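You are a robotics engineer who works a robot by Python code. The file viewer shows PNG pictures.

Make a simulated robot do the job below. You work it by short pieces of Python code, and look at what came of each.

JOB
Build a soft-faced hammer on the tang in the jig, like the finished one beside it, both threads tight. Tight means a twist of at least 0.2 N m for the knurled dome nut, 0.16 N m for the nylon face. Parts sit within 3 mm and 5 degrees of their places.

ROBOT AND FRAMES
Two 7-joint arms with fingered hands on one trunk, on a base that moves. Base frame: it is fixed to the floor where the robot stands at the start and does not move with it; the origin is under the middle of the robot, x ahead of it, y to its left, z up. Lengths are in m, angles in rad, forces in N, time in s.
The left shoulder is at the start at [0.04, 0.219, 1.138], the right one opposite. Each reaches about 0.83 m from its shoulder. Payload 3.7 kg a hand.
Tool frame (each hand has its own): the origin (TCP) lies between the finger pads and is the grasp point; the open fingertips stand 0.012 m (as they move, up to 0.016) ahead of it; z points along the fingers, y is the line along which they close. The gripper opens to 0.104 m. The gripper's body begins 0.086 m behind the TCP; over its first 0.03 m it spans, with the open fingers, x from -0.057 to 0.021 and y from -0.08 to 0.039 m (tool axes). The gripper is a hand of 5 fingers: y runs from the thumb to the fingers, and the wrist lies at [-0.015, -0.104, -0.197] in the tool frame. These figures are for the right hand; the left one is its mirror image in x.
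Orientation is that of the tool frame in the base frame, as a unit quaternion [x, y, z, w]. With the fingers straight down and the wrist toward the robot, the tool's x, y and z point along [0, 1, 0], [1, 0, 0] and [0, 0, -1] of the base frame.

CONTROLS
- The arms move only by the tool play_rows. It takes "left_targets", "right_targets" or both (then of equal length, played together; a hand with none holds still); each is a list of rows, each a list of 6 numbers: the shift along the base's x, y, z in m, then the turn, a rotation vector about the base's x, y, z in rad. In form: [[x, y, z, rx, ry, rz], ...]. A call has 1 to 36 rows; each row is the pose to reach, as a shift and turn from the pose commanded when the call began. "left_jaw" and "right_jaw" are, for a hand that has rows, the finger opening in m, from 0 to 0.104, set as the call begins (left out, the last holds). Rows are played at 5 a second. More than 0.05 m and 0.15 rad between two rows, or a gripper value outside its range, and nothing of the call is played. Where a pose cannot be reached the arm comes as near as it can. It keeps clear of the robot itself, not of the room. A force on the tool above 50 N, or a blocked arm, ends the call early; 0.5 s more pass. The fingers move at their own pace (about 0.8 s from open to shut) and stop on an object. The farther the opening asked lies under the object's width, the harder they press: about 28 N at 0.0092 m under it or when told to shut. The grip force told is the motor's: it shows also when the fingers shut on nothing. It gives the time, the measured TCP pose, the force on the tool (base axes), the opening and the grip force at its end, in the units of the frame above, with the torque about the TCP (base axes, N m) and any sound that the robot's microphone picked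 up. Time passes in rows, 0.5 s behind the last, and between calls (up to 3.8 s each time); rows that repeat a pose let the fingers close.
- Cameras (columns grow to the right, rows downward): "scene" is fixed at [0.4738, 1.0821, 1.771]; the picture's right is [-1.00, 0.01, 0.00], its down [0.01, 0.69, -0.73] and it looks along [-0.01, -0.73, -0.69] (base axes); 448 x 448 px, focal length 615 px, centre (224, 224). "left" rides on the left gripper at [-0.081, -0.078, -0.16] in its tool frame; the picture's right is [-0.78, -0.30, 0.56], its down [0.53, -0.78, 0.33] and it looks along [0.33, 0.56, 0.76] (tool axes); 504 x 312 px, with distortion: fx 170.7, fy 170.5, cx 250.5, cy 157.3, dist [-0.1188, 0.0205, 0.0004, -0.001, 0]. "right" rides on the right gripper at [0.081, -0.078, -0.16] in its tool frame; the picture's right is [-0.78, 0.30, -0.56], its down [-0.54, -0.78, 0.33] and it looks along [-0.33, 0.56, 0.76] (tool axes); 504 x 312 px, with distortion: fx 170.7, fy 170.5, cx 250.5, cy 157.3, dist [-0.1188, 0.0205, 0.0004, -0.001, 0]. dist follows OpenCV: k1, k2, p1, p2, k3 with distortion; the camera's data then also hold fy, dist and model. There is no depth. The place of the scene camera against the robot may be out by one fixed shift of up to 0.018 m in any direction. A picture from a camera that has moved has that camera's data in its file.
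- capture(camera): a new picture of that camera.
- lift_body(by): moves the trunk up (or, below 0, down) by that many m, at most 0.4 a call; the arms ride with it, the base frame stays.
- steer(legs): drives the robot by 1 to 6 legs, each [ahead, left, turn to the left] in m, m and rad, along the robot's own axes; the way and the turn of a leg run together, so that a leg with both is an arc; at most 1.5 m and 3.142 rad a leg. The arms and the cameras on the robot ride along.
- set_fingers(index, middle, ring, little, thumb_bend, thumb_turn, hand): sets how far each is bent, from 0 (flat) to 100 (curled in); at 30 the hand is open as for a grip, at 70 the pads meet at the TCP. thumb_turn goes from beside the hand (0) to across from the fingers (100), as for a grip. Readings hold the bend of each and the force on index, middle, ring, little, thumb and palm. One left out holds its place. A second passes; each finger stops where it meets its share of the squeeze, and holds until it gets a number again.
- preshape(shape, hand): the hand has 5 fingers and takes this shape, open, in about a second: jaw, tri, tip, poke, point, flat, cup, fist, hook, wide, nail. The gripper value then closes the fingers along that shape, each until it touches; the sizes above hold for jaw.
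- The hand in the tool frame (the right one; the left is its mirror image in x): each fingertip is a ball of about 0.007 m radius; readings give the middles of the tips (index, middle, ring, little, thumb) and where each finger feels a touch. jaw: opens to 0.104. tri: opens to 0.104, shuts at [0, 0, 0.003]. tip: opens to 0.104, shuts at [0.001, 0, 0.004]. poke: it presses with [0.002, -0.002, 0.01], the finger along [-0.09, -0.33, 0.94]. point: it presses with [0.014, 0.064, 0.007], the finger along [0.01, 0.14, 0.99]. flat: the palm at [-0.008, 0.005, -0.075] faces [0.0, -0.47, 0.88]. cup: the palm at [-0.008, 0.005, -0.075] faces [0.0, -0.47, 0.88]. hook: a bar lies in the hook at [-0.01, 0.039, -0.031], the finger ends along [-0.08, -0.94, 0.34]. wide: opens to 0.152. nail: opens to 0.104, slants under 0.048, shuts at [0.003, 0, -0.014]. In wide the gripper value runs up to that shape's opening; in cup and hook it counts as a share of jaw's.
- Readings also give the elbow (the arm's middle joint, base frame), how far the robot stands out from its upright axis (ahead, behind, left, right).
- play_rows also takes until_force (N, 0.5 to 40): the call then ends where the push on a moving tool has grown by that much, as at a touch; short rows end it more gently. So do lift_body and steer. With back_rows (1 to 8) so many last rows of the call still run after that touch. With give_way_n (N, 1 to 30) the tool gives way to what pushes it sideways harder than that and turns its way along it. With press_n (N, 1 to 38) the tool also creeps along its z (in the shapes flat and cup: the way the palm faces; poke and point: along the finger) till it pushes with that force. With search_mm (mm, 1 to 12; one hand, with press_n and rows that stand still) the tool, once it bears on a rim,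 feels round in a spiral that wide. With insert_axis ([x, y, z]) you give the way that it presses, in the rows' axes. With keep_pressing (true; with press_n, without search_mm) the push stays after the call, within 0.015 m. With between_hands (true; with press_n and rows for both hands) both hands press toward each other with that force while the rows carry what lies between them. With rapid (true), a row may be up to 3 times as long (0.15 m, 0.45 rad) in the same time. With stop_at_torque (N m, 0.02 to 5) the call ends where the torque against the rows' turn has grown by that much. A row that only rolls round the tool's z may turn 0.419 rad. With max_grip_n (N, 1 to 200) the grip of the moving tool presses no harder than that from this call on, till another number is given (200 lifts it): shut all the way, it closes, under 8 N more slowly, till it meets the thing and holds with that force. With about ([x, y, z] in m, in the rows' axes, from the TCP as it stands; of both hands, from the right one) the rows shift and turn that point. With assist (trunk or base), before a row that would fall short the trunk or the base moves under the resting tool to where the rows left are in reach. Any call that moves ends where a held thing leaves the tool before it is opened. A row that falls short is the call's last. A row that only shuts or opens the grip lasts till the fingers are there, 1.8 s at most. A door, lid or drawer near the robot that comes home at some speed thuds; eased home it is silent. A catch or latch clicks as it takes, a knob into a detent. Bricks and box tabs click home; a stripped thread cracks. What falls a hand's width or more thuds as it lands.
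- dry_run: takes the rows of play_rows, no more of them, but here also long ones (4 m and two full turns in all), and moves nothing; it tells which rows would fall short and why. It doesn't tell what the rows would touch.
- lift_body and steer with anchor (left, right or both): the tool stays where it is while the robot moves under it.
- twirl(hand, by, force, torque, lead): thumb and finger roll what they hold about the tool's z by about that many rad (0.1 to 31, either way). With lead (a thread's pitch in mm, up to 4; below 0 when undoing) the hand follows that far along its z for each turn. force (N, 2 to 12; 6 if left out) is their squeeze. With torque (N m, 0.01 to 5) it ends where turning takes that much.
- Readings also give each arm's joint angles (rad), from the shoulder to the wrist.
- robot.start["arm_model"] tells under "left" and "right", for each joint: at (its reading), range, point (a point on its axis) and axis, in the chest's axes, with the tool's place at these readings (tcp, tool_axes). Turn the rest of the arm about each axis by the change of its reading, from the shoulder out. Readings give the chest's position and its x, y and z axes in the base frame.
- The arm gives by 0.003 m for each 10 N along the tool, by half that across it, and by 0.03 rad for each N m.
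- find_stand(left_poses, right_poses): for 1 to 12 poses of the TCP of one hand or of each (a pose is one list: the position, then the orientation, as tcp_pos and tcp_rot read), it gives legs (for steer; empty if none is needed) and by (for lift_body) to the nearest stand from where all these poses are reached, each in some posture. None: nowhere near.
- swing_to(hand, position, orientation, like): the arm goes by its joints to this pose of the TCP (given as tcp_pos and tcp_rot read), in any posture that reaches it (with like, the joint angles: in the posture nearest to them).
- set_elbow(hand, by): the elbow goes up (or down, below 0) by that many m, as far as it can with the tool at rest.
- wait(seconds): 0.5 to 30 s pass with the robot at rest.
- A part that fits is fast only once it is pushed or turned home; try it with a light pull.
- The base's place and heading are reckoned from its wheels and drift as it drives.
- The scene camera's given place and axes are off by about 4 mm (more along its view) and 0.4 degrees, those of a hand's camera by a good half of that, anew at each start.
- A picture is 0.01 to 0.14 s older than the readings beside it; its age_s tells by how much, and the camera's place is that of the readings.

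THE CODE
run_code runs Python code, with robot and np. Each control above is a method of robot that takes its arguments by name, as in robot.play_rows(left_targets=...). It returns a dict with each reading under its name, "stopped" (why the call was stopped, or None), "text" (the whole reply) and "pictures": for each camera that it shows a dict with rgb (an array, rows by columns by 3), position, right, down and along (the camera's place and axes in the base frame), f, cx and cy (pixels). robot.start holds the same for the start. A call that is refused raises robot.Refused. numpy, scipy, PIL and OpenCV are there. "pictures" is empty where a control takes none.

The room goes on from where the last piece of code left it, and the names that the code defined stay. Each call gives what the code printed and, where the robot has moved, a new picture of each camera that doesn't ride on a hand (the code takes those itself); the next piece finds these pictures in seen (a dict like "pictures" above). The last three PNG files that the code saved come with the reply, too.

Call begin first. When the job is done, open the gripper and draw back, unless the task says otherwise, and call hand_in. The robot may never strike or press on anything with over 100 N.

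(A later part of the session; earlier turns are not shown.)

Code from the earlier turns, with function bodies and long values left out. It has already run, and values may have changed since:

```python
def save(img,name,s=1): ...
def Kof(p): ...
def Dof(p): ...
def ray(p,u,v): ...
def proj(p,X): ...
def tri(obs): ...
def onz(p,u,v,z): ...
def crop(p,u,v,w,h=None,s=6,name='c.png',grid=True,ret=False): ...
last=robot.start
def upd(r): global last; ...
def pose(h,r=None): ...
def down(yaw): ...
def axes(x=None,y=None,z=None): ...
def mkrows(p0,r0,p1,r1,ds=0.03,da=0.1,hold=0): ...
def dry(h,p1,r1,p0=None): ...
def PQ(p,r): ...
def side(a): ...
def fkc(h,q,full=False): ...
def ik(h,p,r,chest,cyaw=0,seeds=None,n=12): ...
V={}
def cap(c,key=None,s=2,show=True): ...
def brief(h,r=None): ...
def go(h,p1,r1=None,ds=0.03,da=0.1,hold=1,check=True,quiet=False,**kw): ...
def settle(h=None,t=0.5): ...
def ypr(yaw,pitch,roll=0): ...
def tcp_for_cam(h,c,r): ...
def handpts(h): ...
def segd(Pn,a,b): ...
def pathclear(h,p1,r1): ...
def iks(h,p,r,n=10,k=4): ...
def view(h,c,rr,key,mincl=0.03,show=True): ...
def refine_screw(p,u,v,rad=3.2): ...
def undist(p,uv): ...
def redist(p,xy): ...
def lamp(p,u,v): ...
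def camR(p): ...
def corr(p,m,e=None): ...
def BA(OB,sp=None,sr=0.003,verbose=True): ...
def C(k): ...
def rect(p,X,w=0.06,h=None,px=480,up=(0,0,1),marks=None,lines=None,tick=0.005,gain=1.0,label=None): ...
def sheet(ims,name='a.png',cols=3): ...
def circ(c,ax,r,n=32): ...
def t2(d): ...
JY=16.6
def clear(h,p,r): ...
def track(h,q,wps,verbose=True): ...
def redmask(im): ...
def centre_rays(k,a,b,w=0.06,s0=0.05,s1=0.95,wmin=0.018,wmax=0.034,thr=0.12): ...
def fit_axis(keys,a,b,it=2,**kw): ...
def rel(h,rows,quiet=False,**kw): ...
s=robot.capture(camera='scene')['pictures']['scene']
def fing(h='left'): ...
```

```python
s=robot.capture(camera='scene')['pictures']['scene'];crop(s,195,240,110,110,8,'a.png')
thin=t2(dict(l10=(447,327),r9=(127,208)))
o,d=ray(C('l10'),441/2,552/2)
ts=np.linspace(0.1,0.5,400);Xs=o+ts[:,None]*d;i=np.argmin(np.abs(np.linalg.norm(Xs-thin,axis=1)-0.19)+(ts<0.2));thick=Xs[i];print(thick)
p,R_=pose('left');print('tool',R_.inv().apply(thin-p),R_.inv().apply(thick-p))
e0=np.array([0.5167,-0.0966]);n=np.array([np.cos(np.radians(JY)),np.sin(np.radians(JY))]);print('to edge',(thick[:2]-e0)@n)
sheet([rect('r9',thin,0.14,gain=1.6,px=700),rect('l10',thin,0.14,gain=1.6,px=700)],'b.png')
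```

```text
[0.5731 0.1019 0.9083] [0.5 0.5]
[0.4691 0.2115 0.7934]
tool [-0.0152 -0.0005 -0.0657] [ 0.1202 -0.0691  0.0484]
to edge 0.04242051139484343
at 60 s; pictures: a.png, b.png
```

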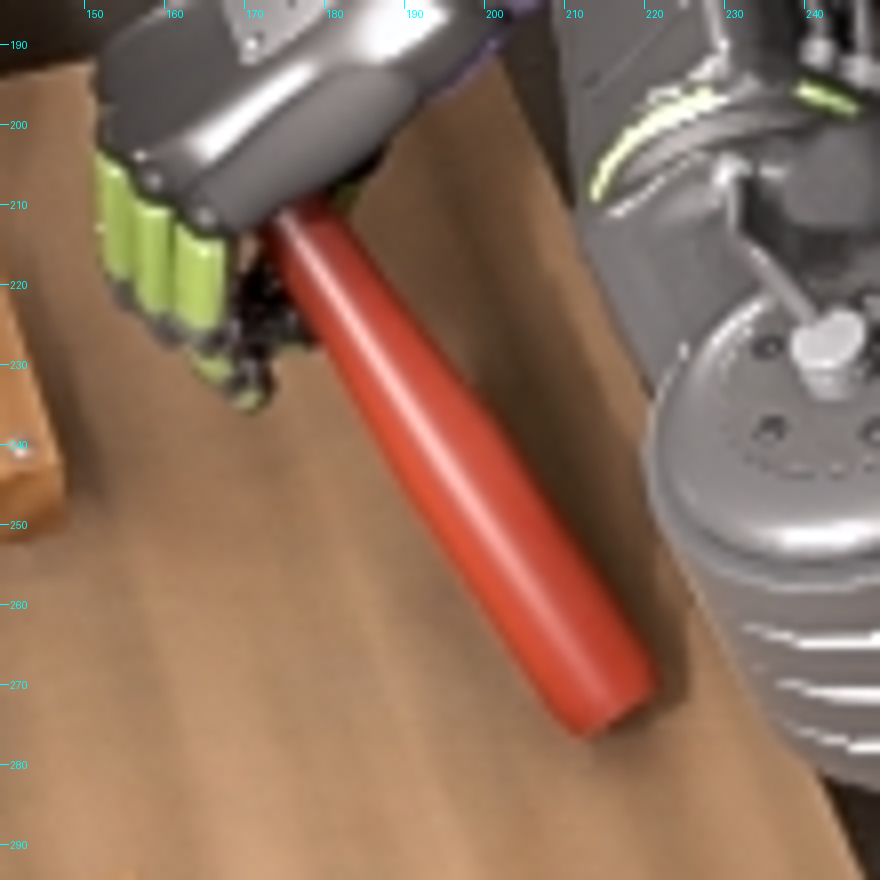

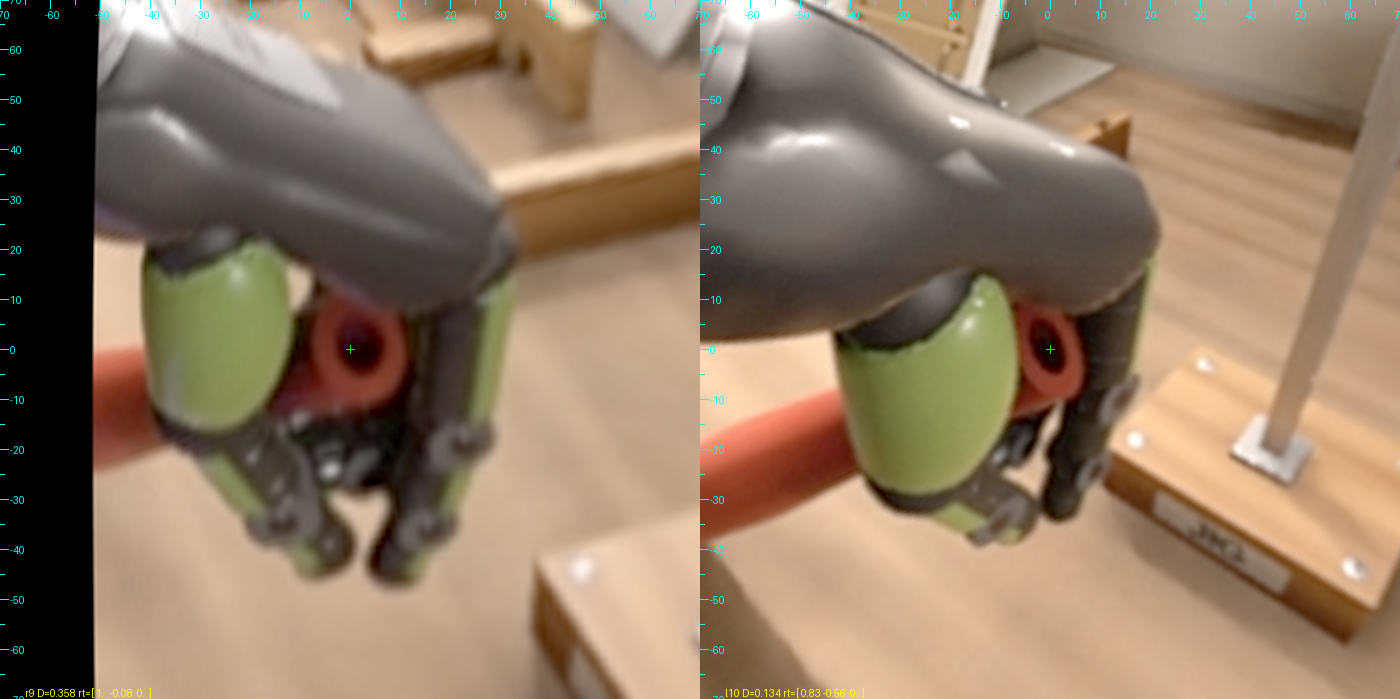

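```python
dirh=(thin-thick)[:2];dirh/=np.linalg.norm(dirh)
n=8
rows=[[*(dirh*0.012*i/n),-0.024*i/n,0,0,np.radians(7)*i/n] for i in range(1,n+1)]
print(robot.dry_run(left_targets=[list(map(float,r)) for r in rows])['text'][:100])
rel('left',rows+[rows[-1]]);fing();cap('left','l11');cap('right','r10')
```

```text
every row is in reach
left fingertips at the last pose, as now bent (base frame): [[0.592, 0.107, 0.
left t=61.9 stop: None p [0.5763 0.1073 0.8175] F [0.4, 0.1, -0.1] T [0.0, 0.0, 0.02] gap 0.0017 grip 0.6 q [ 1.18  0.56 -1.54  2.    0.57 -1.72  1.82]
bend [63.0, 78.0, 78.0, 70.0, 73.0, 100.0] forces [0.0, 0.1, 0.3, 0.0, 0.1, 0.0] gap 0.0017 grip 0.6
   tips [[-0.0073, 0.0123, 0.0057], [0.0101, -0.0068, -0.0131], [0.0249, -0.0087, -0.0142], [0.042, 0.0099, -0.0118], [-0.0021, -0.0022, -0.0004]]
   touch None
at 62 s; pictures: scene, l11.png, r10.png
```

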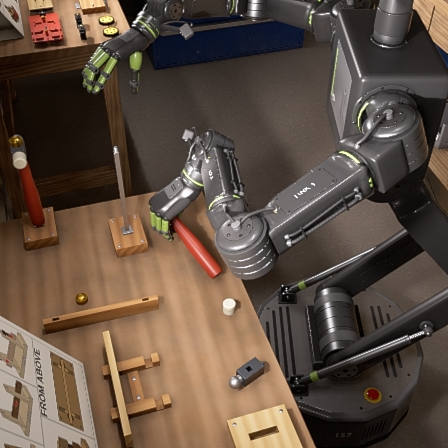

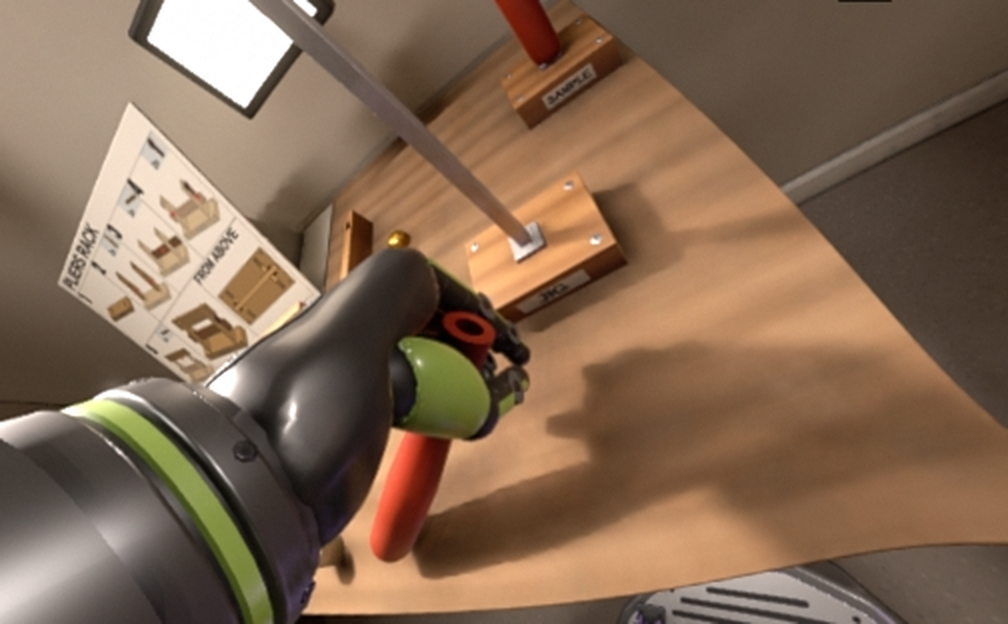

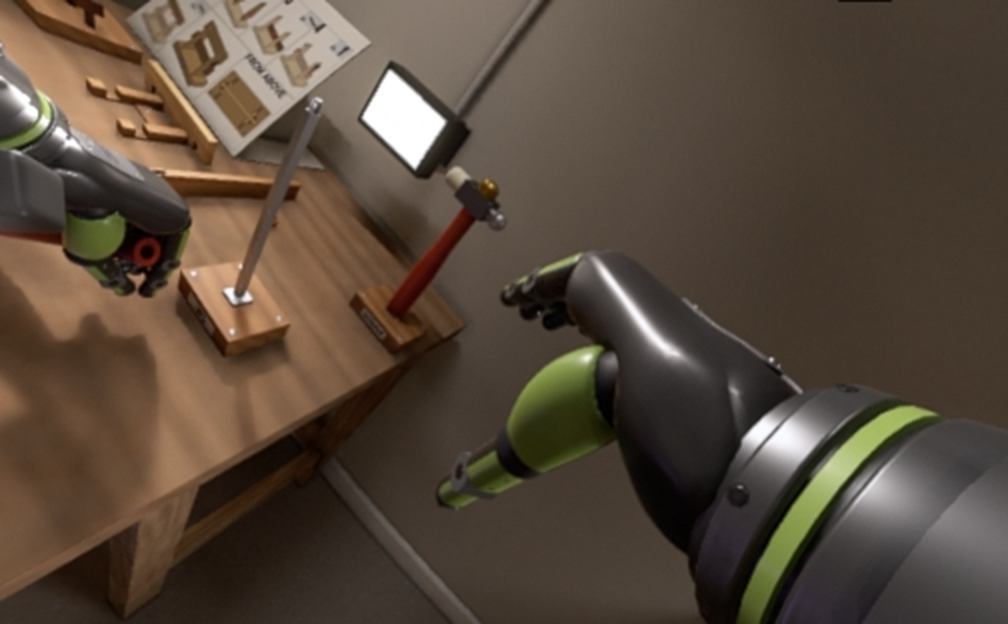

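```python
rows=[[*(dirh*0.005*i/n),-0.022*i/n,0,0,np.radians(10)*i/n] for i in range(1,n+1)]
print(robot.dry_run(left_targets=[list(map(float,r)) for r in rows])['text'][:30])
rel('left',rows+[rows[-1]]);fing();cap('left','l12');cap('right','r11')
```

```text
every row is in reach
left fin
left t=63.9 stop: None p [0.5804 0.1041 0.795 ] F [0.1, -0.5, -1.2] T [0.02, -0.05, 0.0] gap 0.0017 grip 0.0 q [ 1.13  0.48 -1.54  1.9   0.54 -1.8   1.94]
bend [63.0, 78.0, 78.0, 70.0, 73.0, 100.0] forces [0.0, 0.1, 0.2, 0.1, 0.1, 0.0] gap 0.0017 grip 0.0
   tips [[-0.0073, 0.0123, 0.0057], [0.0101, -0.0068, -0.0131], [0.0249, -0.0087, -0.0142], [0.042, 0.0099, -0.0118], [-0.0021, -0.0022, -0.0004]]
   touch None
at 64 s; pictures: scene, l12.png, r11.png
```

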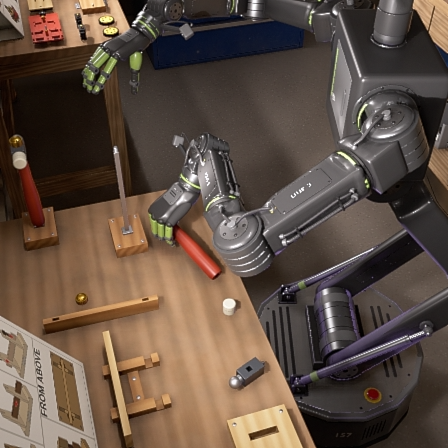

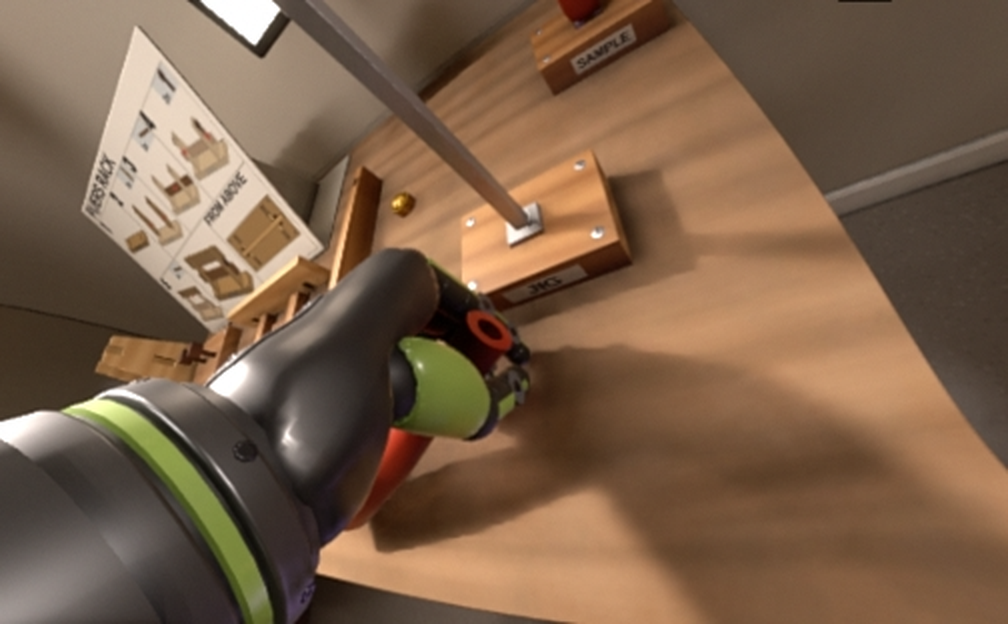

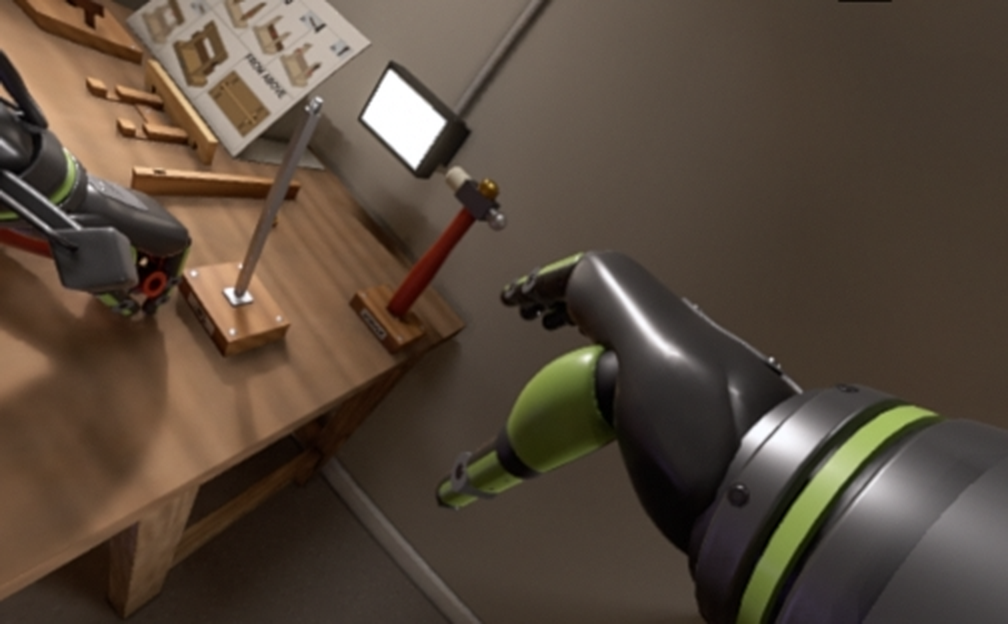

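```python
for b,t in [(75,71),(72,69),(69,67),(66,65),(63,63)]:
    upd(robot.set_fingers(hand='left',index=min(63,b),middle=b,ring=b,little=min(70,b),thumb_bend=t));print(b,last['left_finger forces'],last['left_finger_gap'])
fing();cap('left','l13')
```

```text
75 [0.1, 0.1, 0.2, 0.0, 0.0, 0.0] 0.0067
72 [0.1, 0.0, 0.0, 0.2, 0.2, 0.0] 0.011
69 [0.0, 0.0, 0.1, 0.0, 0.1, 0.0] 0.0141
66 [0.0, 0.1, 0.1, 0.0, 0.0, 0.0] 0.0162
63 [0.2, 0.0, 0.1, 0.0, 0.2, 0.1] 0.0196
bend [63.0, 63.0, 63.0, 63.0, 63.0, 100.0] forces [0.2, 0.0, 0.1, 0.0, 0.2, 0.1] gap 0.0196 grip 0.2
   tips [[-0.0057, 0.0159, 0.0043], [0.0102, 0.0159, 0.0039], [0.0279, 0.0164, 0.0005], [0.0419, 0.0191, -0.0125], [0.0023, -0.0176, 0.0025]]
   touch None
at 69 s; pictures: scene, l13.png
```

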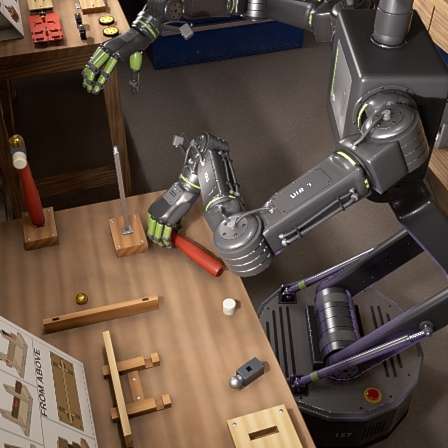

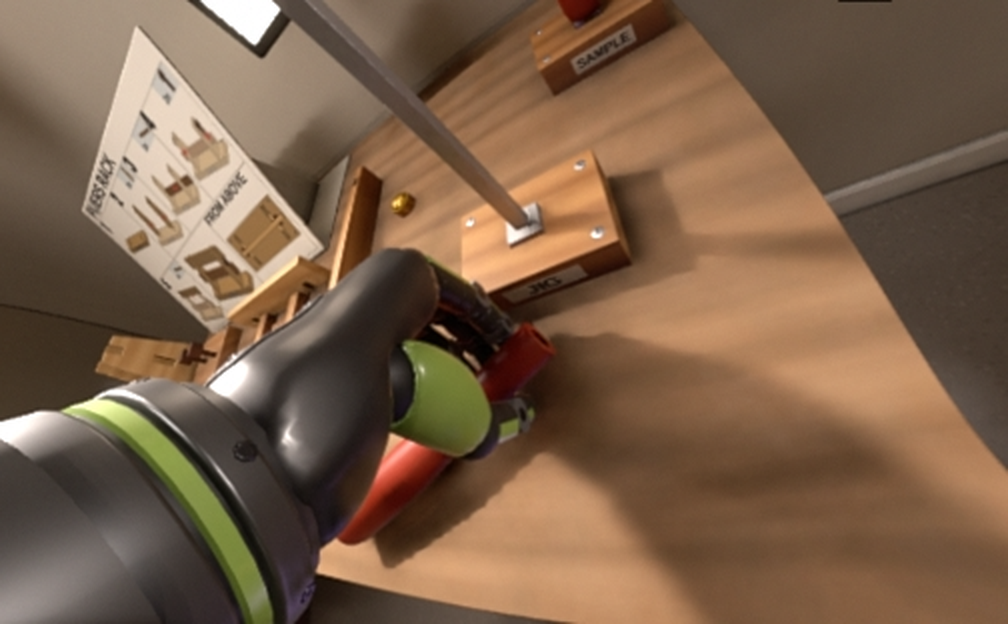

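```python
for b in [61,59,56,53]:
    upd(robot.set_fingers(hand='left',index=b,middle=b,ring=b,little=b,thumb_bend=b));print(b,last['left_finger forces'],last['left_finger_gap'])
cap('left','l14');settle(t=1.5);cap('left','l15')
```

```text
61 [0.2, 0.1, 0.1, 0.0, 0.1, 0.1] 0.0239
59 [0.1, 0.0, 0.1, 0.0, 0.1, 0.0] 0.0287
56 [0.0, 0.0, 0.0, 0.0, 0.0, 0.1] 0.0366
53 [0.0, 0.0, 0.1, 0.1, 0.1, 0.0] 0.0441
at 74 s; pictures: scene, l14.png, l15.png
```

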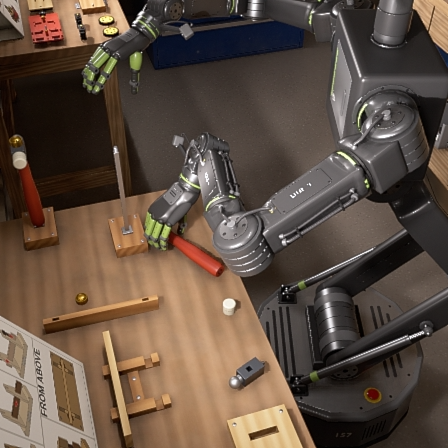

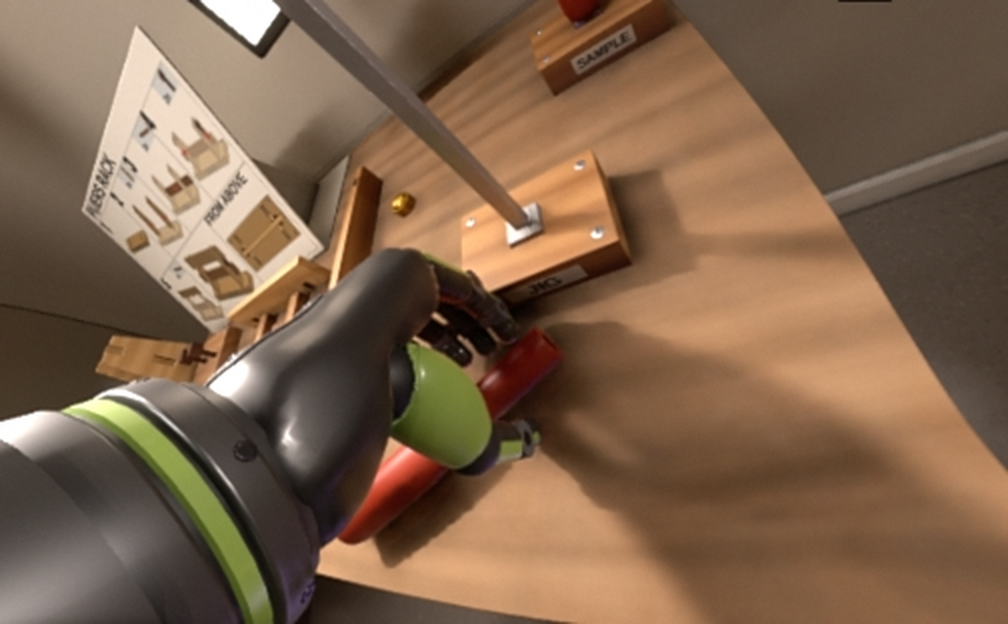

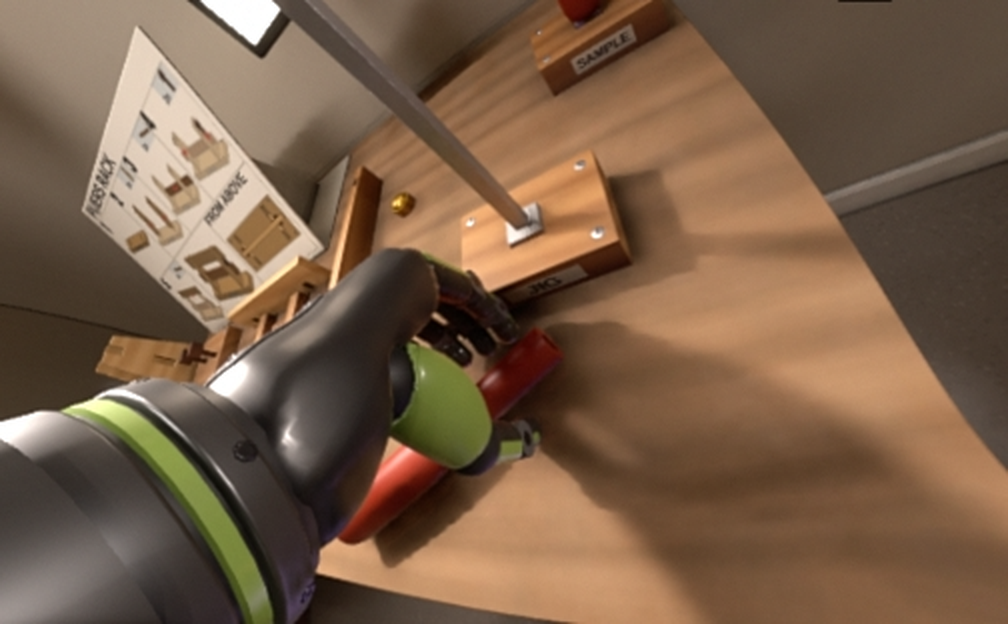

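```python
rel('left',[[0,0,0.008*i] for i in range(1,7)]+[[0,0,0.048]]);settle();cap('left','l16')
go('left',[0.55,0.19,0.90],down(20));settle();cap('left','l17');cap('right','r12')
```

```text
left t=75.2 stop: None p [0.5807 0.1042 0.844 ] F [-0.3, 0.3, 0.1] T [-0.02, 0.02, 0.03] gap 0.0441 grip 0.0 q [ 1.19  0.48 -1.47  1.96  0.62 -1.89  1.92]
left t=77.0 stop: None p [0.5523 0.1917 0.8981] F [1.2, 0.0, 1.0] T [0.0, -0.01, 0.0] gap 0.0442 grip 0.0 q [ 1.27  0.89 -1.4   2.27  0.74 -1.71  1.64]
    err mm [ 2.3  1.7 -1.9] deg [-0.26 -0.38  0.11]
at 77 s; pictures: scene, l16.png, l17.png, r12.png
```

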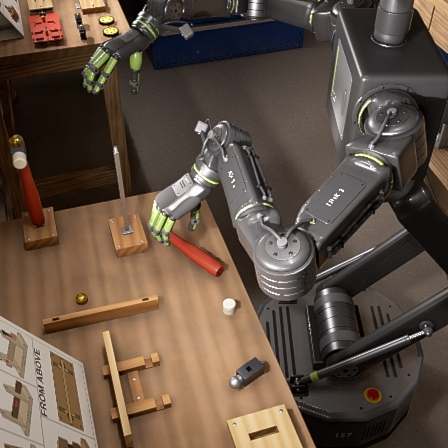

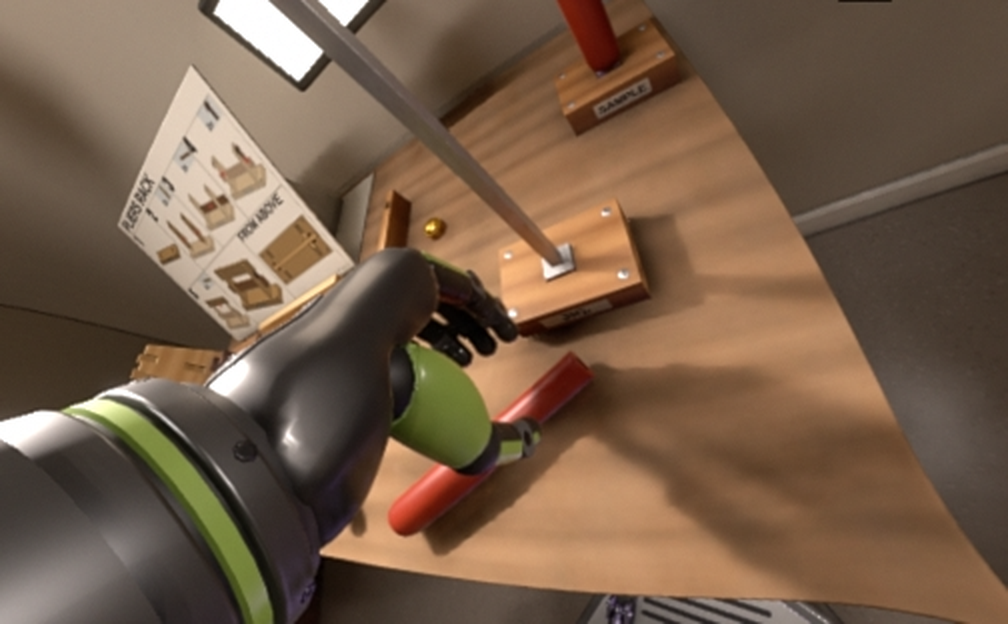

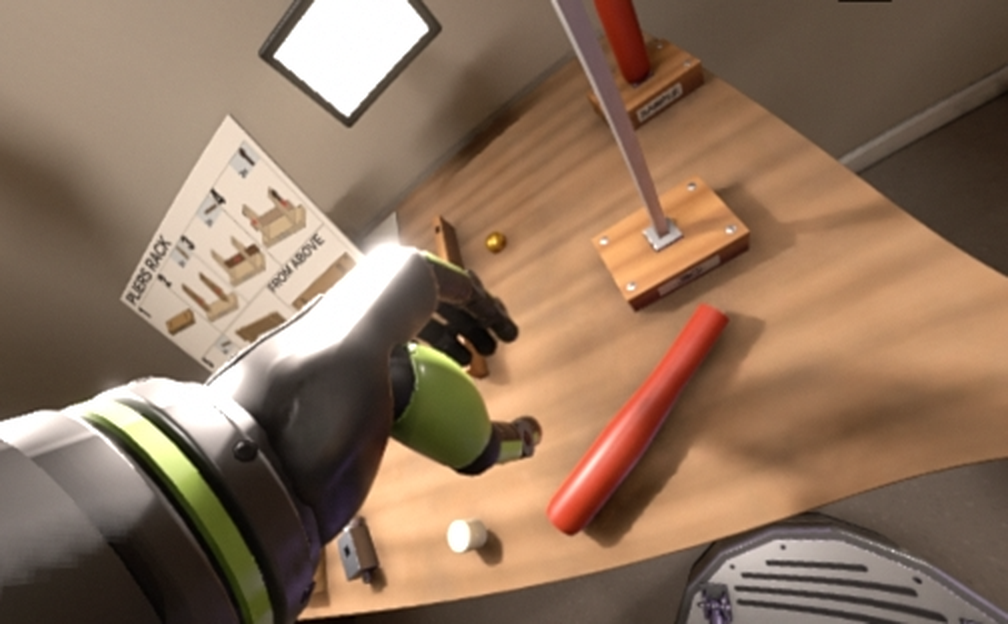

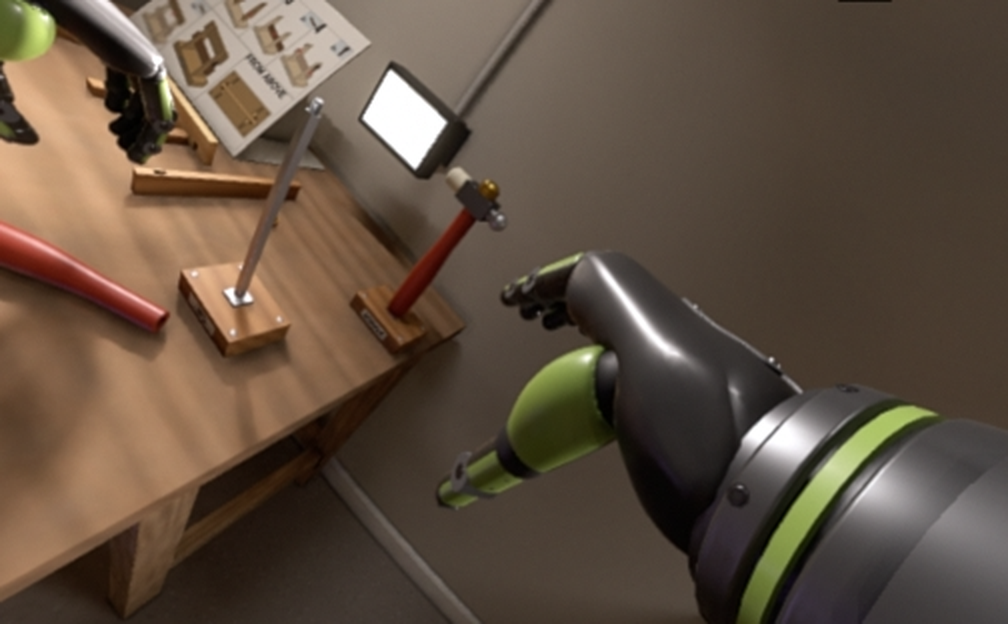

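```python
a=onz(C('l17'),563/2,519/2,0.795);b=onz(C('l17'),714/2,314/2,0.793);print(a,b,np.linalg.norm(a-b))
hk3,hn3=fit_axis(['l17','r12','l16'],a,b);print(hk3,hn3)
ax=(hn3-hk3)/np.linalg.norm(hn3-hk3);hy=np.degrees(np.arctan2(-ax[1],-ax[0]))-90;print(hy)
G=hk3+ax*0.078;G[2]=0.7995;print(G)
print(dry('left',G+[0,0,0.05],down(hy)));print(dry('left',G,down(hy)))
print(pathclear('left',G+[0,0,0.05],down(hy)))
```

```text
[0.4658 0.2113 0.795 ] [0.6001 0.0825 0.793 ] 0.18608493742082358
l17 25 res 0.1 +- 0.6 w [31. 32. 30. 27. 24. 23. 24.]
r12 4 res 0.6 +- 0.4 w [23.]
l16 15 res -0.2 +- 2.1 w [28. 32. 18. 27.]
[0.4666 0.2124 0.7896] [0.6023 0.0847 0.7854]
46.74721320116319
[0.5234 0.1589 0.7995]
every row is in reach
left fingertips at the last pose, as now bent (base frame): [[0.545, 0.175, 0.848], [0.533, 0.186, 0.848], [0.52, 0.198, 0.851], [0.511, 0.21, 0.864], [0.498, 0.138, 0.849]]
every row is in reach
left fingertips at the last pose, as now bent (base frame): [[0.545, 0.175, 0.798], [0.533, 0.186, 0.798], [0.52, 0.198, 0.801], [0.511, 0.21, 0.814], [0.498, 0.138, 0.799]]
{'tang': 0.093, 'ref': 0.252, 'refhead': 0.238, 'jig': 0.077, 'table': 0.055}
at 77 s; pictures: scene
```

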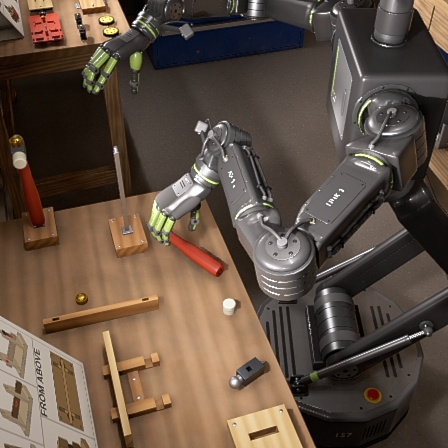

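```python
ax=(b-a)/np.linalg.norm(b-a);hy=np.degrees(np.arctan2(-ax[1],-ax[0]))-90
G=a+ax*0.076;G[2]=0.7995;print(G,hy)
go('left',G+[0,0,0.045],down(hy),jaw=0.055)
go('left',G+[0,0,0.015],down(hy),ds=0.01)
go('left',G,down(hy),ds=0.005);cap('left','l18')
for j in (0.034,0.028,0.024):
    rel('left',[[0,0,0]]*3,jaw=j,max_grip_n=25);fing()
cap('left','l19')
```

```text
[0.5206 0.1587 0.7995] 46.201356835894444
left t=79.0 stop: None p [0.519  0.1574 0.846 ] F [-0.5, 1.6, -0.4] T [-0.01, -0.05, 0.0] gap 0.0544 grip 0.0 q [ 1.25  0.62 -1.57  2.18  0.78 -2.02  2.27]
    err mm [-1.6 -1.3  1.5] deg [-0.3   0.49  0.37]
left t=80.1 stop: None p [0.5209 0.1601 0.8155] F [0.7, 0.1, 0.2] T [0.01, 0.01, -0.05] gap 0.0544 grip 0.0 q [ 1.31  0.61 -1.74  2.15  0.76 -1.9   2.34]
    err mm [0.3 1.4 1. ] deg [-0.15 -0.06 -0.14]
left t=81.2 stop: None p [0.5208 0.1587 0.7995] F [-0.1, -0.2, 0.0] T [0.02, 0.05, 0.02] gap 0.0544 grip 0.2 q [ 1.28  0.59 -1.78  2.12  0.73 -1.87  2.36]
    err mm [0.2 0.  0. ] deg [ 0.47 -0.06 -0.14]
left t=82.6 stop: None p [0.5209 0.1588 0.7999] F [0.3, 0.0, -0.3] T [-0.02, 0.0, 0.01] gap 0.0341 grip 0.1 q [ 1.28  0.59 -1.78  2.12  0.73 -1.87  2.36]
bend [57.0, 57.0, 57.0, 57.0, 57.0, 100.0] forces [0.0, 0.1, 0.0, 0.0, 0.1, 0.0] gap 0.0341 grip 0.1
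   tips [[-0.0057, 0.0238, 0.0041], [0.0107, 0.024, 0.004], [0.028, 0.0249, -0.0002], [0.0423, 0.0268, -0.0124], [-0.0002, -0.0253, 0.0026]]
   touch None
left t=83.9 stop: None p [0.521  0.1587 0.7999] F [0.7, -0.2, 0.7] T [0.02, 0.0, 0.01] gap 0.0279 grip 2.7 q [ 1.28  0.59 -1.78  2.12  0.73 -1.88  2.36]
bend [60.0, 59.0, 60.0, 63.0, 60.0, 100.0] forces [2.4, 1.1, 0.6, 0.0, 4.0, 0.0] gap 0.0279 grip 2.7
   tips [[-0.0062, 0.0208, 0.0038], [0.011, 0.0204, 0.0052], [0.027, 0.0211, -0.0003], [0.0425, 0.019, -0.0113], [-0.001, -0.0202, 0.0027]]
   touch [[-0.0055, 0.0157, 0.0036], [0.0107, 0.0153, 0.0037], [0.027, 0.015, 0.0008], None, [-0.0003, -0.0145, 0.0031]]
left t=84.9 stop: None p [0.5209 0.1588 0.7998] F [-0.3, 0.6, -1.3] T [0.01, 0.02, 0.0] gap 0.0272 grip 10.2 q [ 1.28  0.59 -1.78  2.12  0.73 -1.87  2.36]
bend [60.0, 60.0, 60.0, 64.0, 60.0, 100.0] forces [5.5, 2.5, 0.9, 0.0, 9.0, 0.1] gap 0.0272 grip 10.2
   tips [[-0.0062, 0.0195, 0.0041], [0.011, 0.0204, 0.0052], [0.027, 0.0211, -0.0003], [0.0425, 0.0176, -0.0121], [-0.001, -0.0186, 0.0018]]
   touch [[-0.006, 0.0162, 0.0042], [0.0103, 0.015, 0.0037], [0.0269, 0.015, 0.0006], None, [-0.0001, -0.0147, 0.0023]]
at 85 s; pictures: scene, l18.png, l19.png
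```

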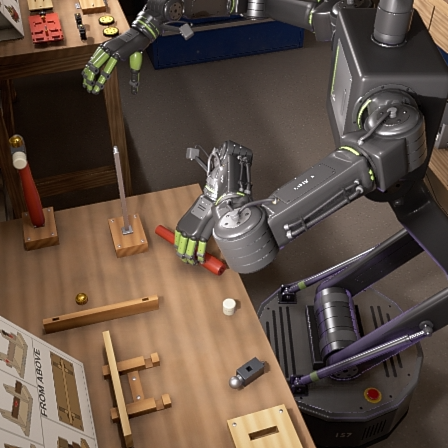

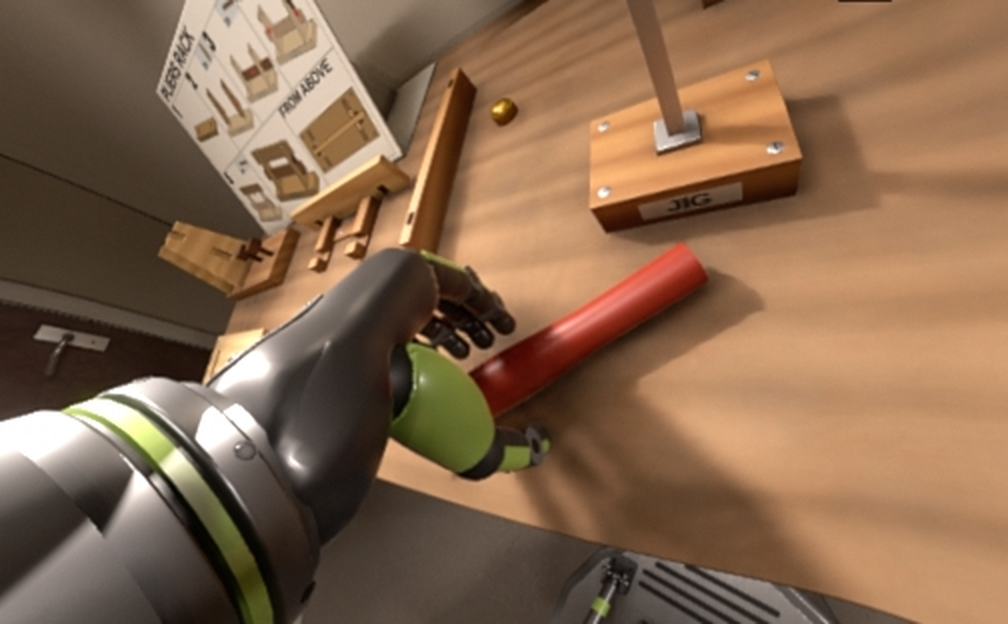

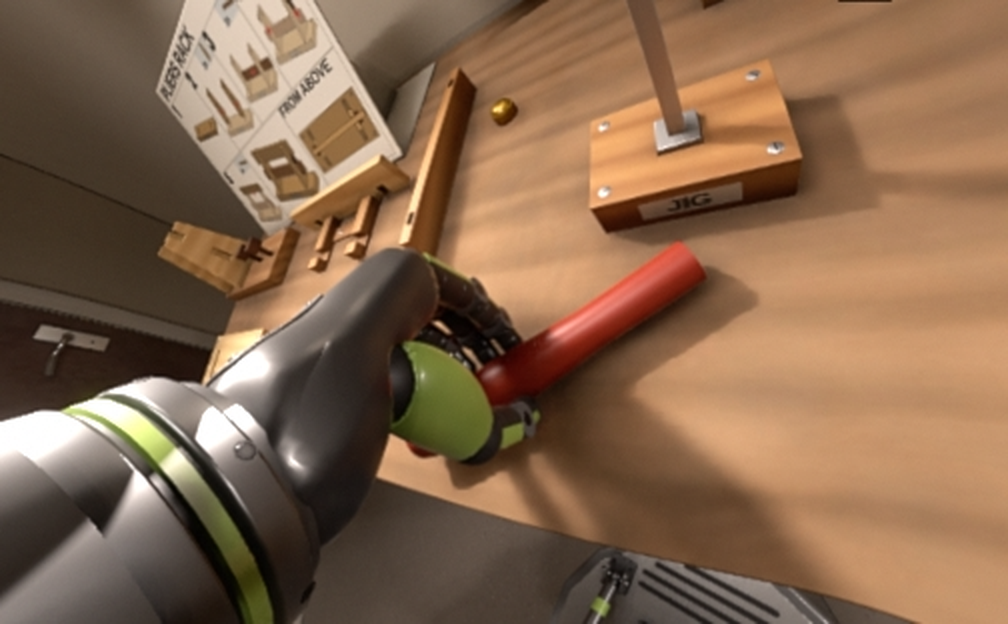

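```python
rel('left',[[0,0,0.005*i] for i in range(1,4)]+[[0,0,0.015]]);fing();cap('left','l20',show=False)
settle('left',4);fing();cap('left','l21')
print(np.abs(V['l20']['rgb'].astype(int)-V['l21']['rgb'].astype(int)).max(2).__gt__(40).sum())
```

```text
left t=86.2 stop: None p [0.5194 0.1581 0.8149] F [0.6, 0.2, -0.1] T [-0.01, 0.0, 0.0] gap 0.0259 grip 6.1 q [ 1.33  0.6  -1.77  2.14  0.77 -1.89  2.37]
bend [59.0, 60.0, 60.0, 64.0, 60.0, 100.0] forces [4.3, 1.8, 0.6, 0.0, 6.7, 0.0] gap 0.0259 grip 6.1
   tips [[-0.0062, 0.0195, 0.0041], [0.011, 0.0204, 0.0052], [0.0269, 0.0205, -0.0002], [0.0425, 0.0176, -0.0121], [-0.0015, -0.0206, 0.0033]]
   touch [[-0.006, 0.0151, 0.004], [0.011, 0.0148, 0.0036], [0.0267, 0.0141, 0.0011], None, [-0.0011, -0.0142, 0.0036]]
left t=90.2 stop: None p [0.5193 0.1581 0.8147] F [0.4, -0.1, -0.6] T [-0.03, -0.02, -0.01] gap 0.0259 grip 5.7 q [ 1.33  0.6  -1.77  2.14  0.77 -1.89  2.37]
bend [60.0, 59.0, 60.0, 64.0, 60.0, 100.0] forces [3.2, 1.5, 0.7, 0.0, 5.3, 0.0] gap 0.0259 grip 5.7
   tips [[-0.0062, 0.0195, 0.0041], [0.0097, 0.0217, 0.0039], [0.0272, 0.02, 0.0015], [0.0425, 0.0176, -0.0121], [-0.0015, -0.0206, 0.0033]]
   touch [[-0.0054, 0.0147, 0.0051], [0.0096, 0.0155, 0.0041], [0.0276, 0.0149, 0.0018], None, [-0.0011, -0.0159, 0.0029]]
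479
at 90 s; pictures: scene, l21.png
```

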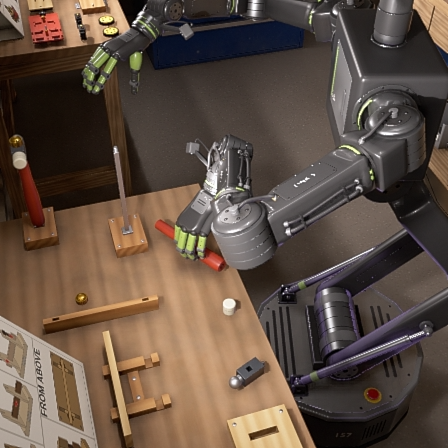

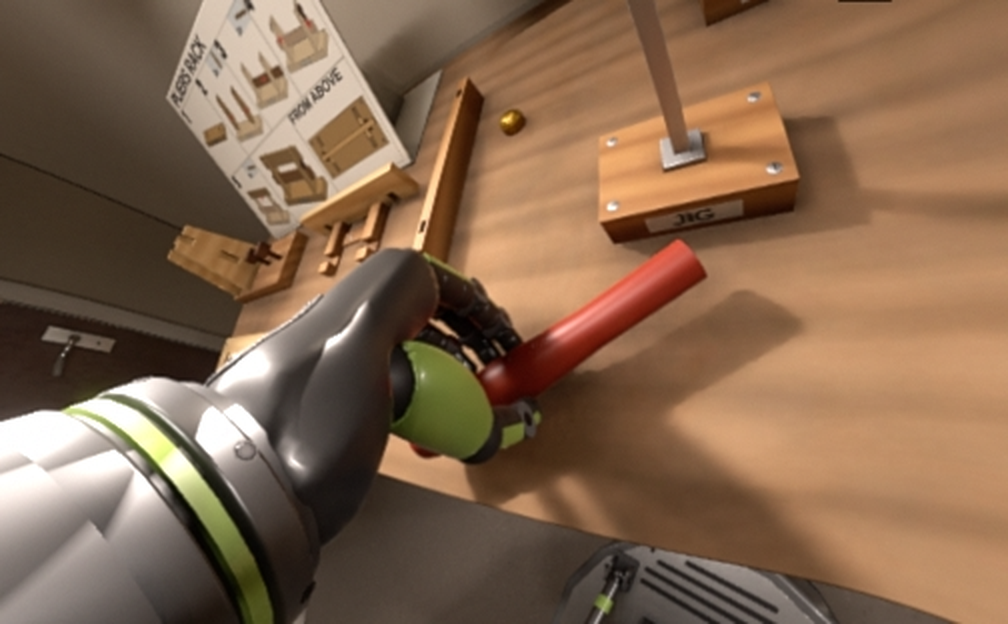

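```python
rel('left',[[0,0,0]]*3,jaw=0.020,max_grip_n=14);fing()
settle('left',4);fing();cap('left','l22')
```

```text
left t=90.9 stop: None p [0.5193 0.1581 0.8147] F [0.2, -0.2, 0.3] T [0.0, -0.03, 0.03] gap 0.0252 grip 14.2 q [ 1.33  0.6  -1.77  2.14  0.77 -1.89  2.37]
bend [60.0, 60.0, 61.0, 64.0, 61.0, 100.0] forces [7.3, 3.4, 1.6, 0.0, 12.4, 0.0] gap 0.0252 grip 14.2
   tips [[-0.0065, 0.0201, 0.0034], [0.011, 0.0204, 0.0043], [0.0278, 0.019, 0.0001], [0.0425, 0.0176, -0.0121], [-0.0012, -0.0196, 0.0033]]
   touch [[-0.0061, 0.0151, 0.0043], [0.0102, 0.0149, 0.0039], [0.0271, 0.0139, 0.0018], None, [-0.0005, -0.014, 0.0033]]
left t=94.9 stop: None p [0.5193 0.1581 0.8147] F [-0.5, -0.5, -1.0] T [0.01, 0.01, -0.02] gap 0.0252 grip 14.1 q [ 1.33  0.6  -1.77  2.14  0.77 -1.89  2.37]
bend [60.0, 60.0, 61.0, 64.0, 61.0, 100.0] forces [7.4, 3.4, 1.6, 0.0, 12.4, 0.0] gap 0.0252 grip 14.1
   tips [[-0.0065, 0.0201, 0.0034], [0.011, 0.0204, 0.0043], [0.0278, 0.019, 0.0001], [0.0425, 0.0176, -0.0121], [-0.0012, -0.0196, 0.0033]]
   touch [[-0.006, 0.0143, 0.0045], [0.0103, 0.0155, 0.0043], [0.0265, 0.0144, 0.0006], None, [-0.001, -0.0138, 0.0025]]
at 95 s; pictures: scene, l22.png
```

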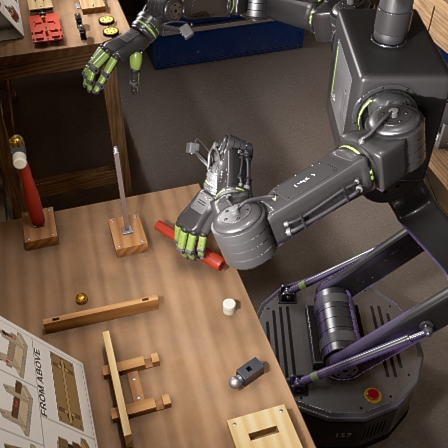

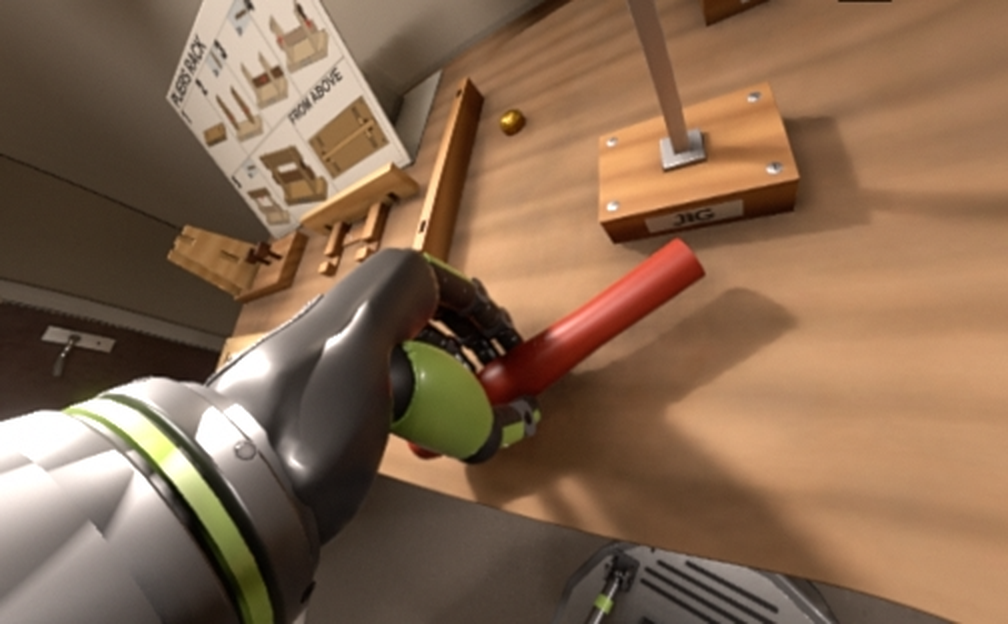

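```python
HELD=[[x,0,0.004,0.015] for x in np.linspace(-0.114,0.076,10)]
_hp=handpts
def handpts(h):
    o=_hp(h)
    return np.vstack([o,HELD]) if h=='left' and len(HELD) else o
def sgo(h,p,r,mincl=0.02,skip=(),**kw):
    cl=pathclear(h,p,r);print(cl);assert min(v for k,v in cl.items() if k not in skip)>mincl
    return go(h,p,r,**kw)
rel('left',[[0,0,0.01*i] for i in range(1,4)])
sgo('left',[0.56,0.23,0.93],down(10),ds=0.02,da=0.07)
fing()
print(pathclear('left',[0.61,0.24,1.03],side(-65)),dry('left',[0.61,0.24,1.03],side(-65)))
```

```text
left t=96.0 stop: None p [0.5202 0.1587 0.843 ] F [-0.7, 0.1, -0.6] T [-0.01, 0.02, -0.02] gap 0.0252 grip 14.3 q [ 1.46  0.59 -1.82  2.18  0.89 -1.87  2.4 ]
{'tang': 0.051, 'ref': 0.236, 'refhead': 0.226, 'jig': 0.047, 'table': 0.05}
left t=98.9 stop: None p [0.5583 0.228  0.9334] F [0.2, -0.4, -1.0] T [0.0, 0.0, 0.01] gap 0.0252 grip 13.9 q [ 1.7   1.08 -1.77  2.28  0.92 -1.36  1.47]
    err mm [-1.7 -2.   3.4] deg [-0.26  0.22 -0.18]
bend [60.0, 60.0, 61.0, 64.0, 61.0, 100.0] forces [7.3, 3.3, 1.4, 0.0, 12.4, 0.1] gap 0.0252 grip 13.9
   tips [[-0.0065, 0.0201, 0.0034], [0.011, 0.0204, 0.0043], [0.0278, 0.019, 0.0001], [0.0425, 0.0176, -0.0121], [-0.0012, -0.0196, 0.0033]]
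   touch [[-0.0063, 0.0143, 0.0041], [0.0102, 0.0149, 0.0039], [0.0266, 0.0139, 0.0023], None, [-0.0014, -0.0146, 0.0028]]
{'tang': 0.057, 'ref': 0.242, 'refhead': 0.209, 'jig': 0.128, 'table': 0.129} every row is in reach
left fingertips at the last pose, as now bent (base frame): [[0.631, 0.245, 1.035], [0.631, 0.245, 1.017], [0.628, 0.249, 1.0], [0.621, 0.259, 0.985], [0.595, 0.23, 1.029]]
at 99 s; pictures: scene
```

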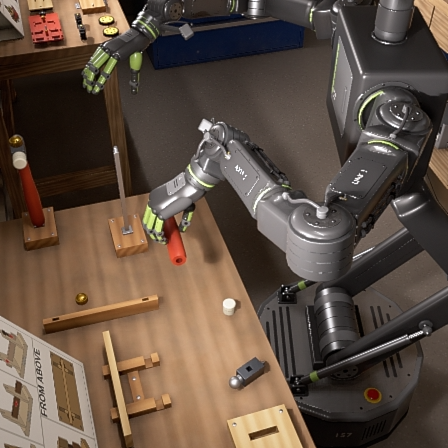

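```python
sgo('left',[0.61,0.24,1.03],side(-65),ds=0.02,da=0.07);fing();print(last['left_elbow'])
sgo('left',[0.65,0.16,1.135],side(-70),ds=0.02,da=0.07);fing();print(last['left_elbow'])
settle();cap('left','l23');cap('right','r13')
print(dry('left',[0.67,0.103,0.885],side(-70)))
```

```text
{'tang': 0.057, 'ref': 0.242, 'refhead': 0.209, 'jig': 0.128, 'table': 0.129}
left t=105.4 stop: None p [0.6093 0.2411 1.0267] F [0.0, -0.1, -1.5] T [0.04, 0.0, 0.03] gap 0.0253 grip 13.9 q [-0.07  0.72  0.15  2.1   1.32 -0.47  1.11]
    err mm [-0.7  1.1 -3.3] deg [-0.11 -0.02  0.07]
bend [60.0, 60.0, 61.0, 64.0, 61.0, 100.0] forces [7.4, 3.7, 1.9, 0.0, 13.1, 0.1] gap 0.0253 grip 13.9
   tips [[-0.0065, 0.0201, 0.0034], [0.011, 0.0204, 0.0043], [0.0278, 0.019, 0.0001], [0.0425, 0.0176, -0.0121], [0.0001, -0.0191, 0.0037]]
   touch [[-0.0057, 0.0154, 0.0039], [0.0112, 0.0145, 0.0037], [0.0281, 0.0146, 0.0015], None, [-0.0001, -0.0141, 0.0025]]
[0.1637, 0.4298, 0.9095]
{'tang': 0.039, 'ref': 0.168, 'refhead': 0.144, 'jig': 0.158, 'table': 0.163}
left t=107.5 stop: None p [0.6515 0.1591 1.1339] F [0.1, 0.5, -0.5] T [0.01, 0.03, -0.03] gap 0.0253 grip 13.9 q [ 0.46  0.61 -0.07  2.11  0.98 -0.81  1.52]
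    err mm [ 1.5 -0.9 -1.1] deg [0.08 0.54 0.22]
bend [60.0, 60.0, 62.0, 64.0, 61.0, 100.0] forces [8.2, 3.6, 1.3, 0.0, 13.1, 0.0] gap 0.0253 grip 13.9
   tips [[-0.0054, 0.0199, 0.0045], [0.011, 0.0204, 0.0043], [0.0278, 0.019, 0.0001], [0.0425, 0.0176, -0.0121], [-0.0006, -0.0193, 0.0033]]
   touch [[-0.0058, 0.0165, 0.0043], [0.0109, 0.0147, 0.004], [0.0269, 0.0143, 0.0015], None, [-0.0012, -0.0136, 0.0046]]
[0.2923, 0.4029, 0.9198]
every row is in reach
left fingertips at the last pose, as now bent (base frame): [[0.691, 0.105, 0.893], [0.691, 0.105, 0.876], [0.688, 0.108, 0.859], [0.683, 0.119, 0.844], [0.654, 0.093, 0.888]]
at 108 s; pictures: scene, l23.png, r13.png
```

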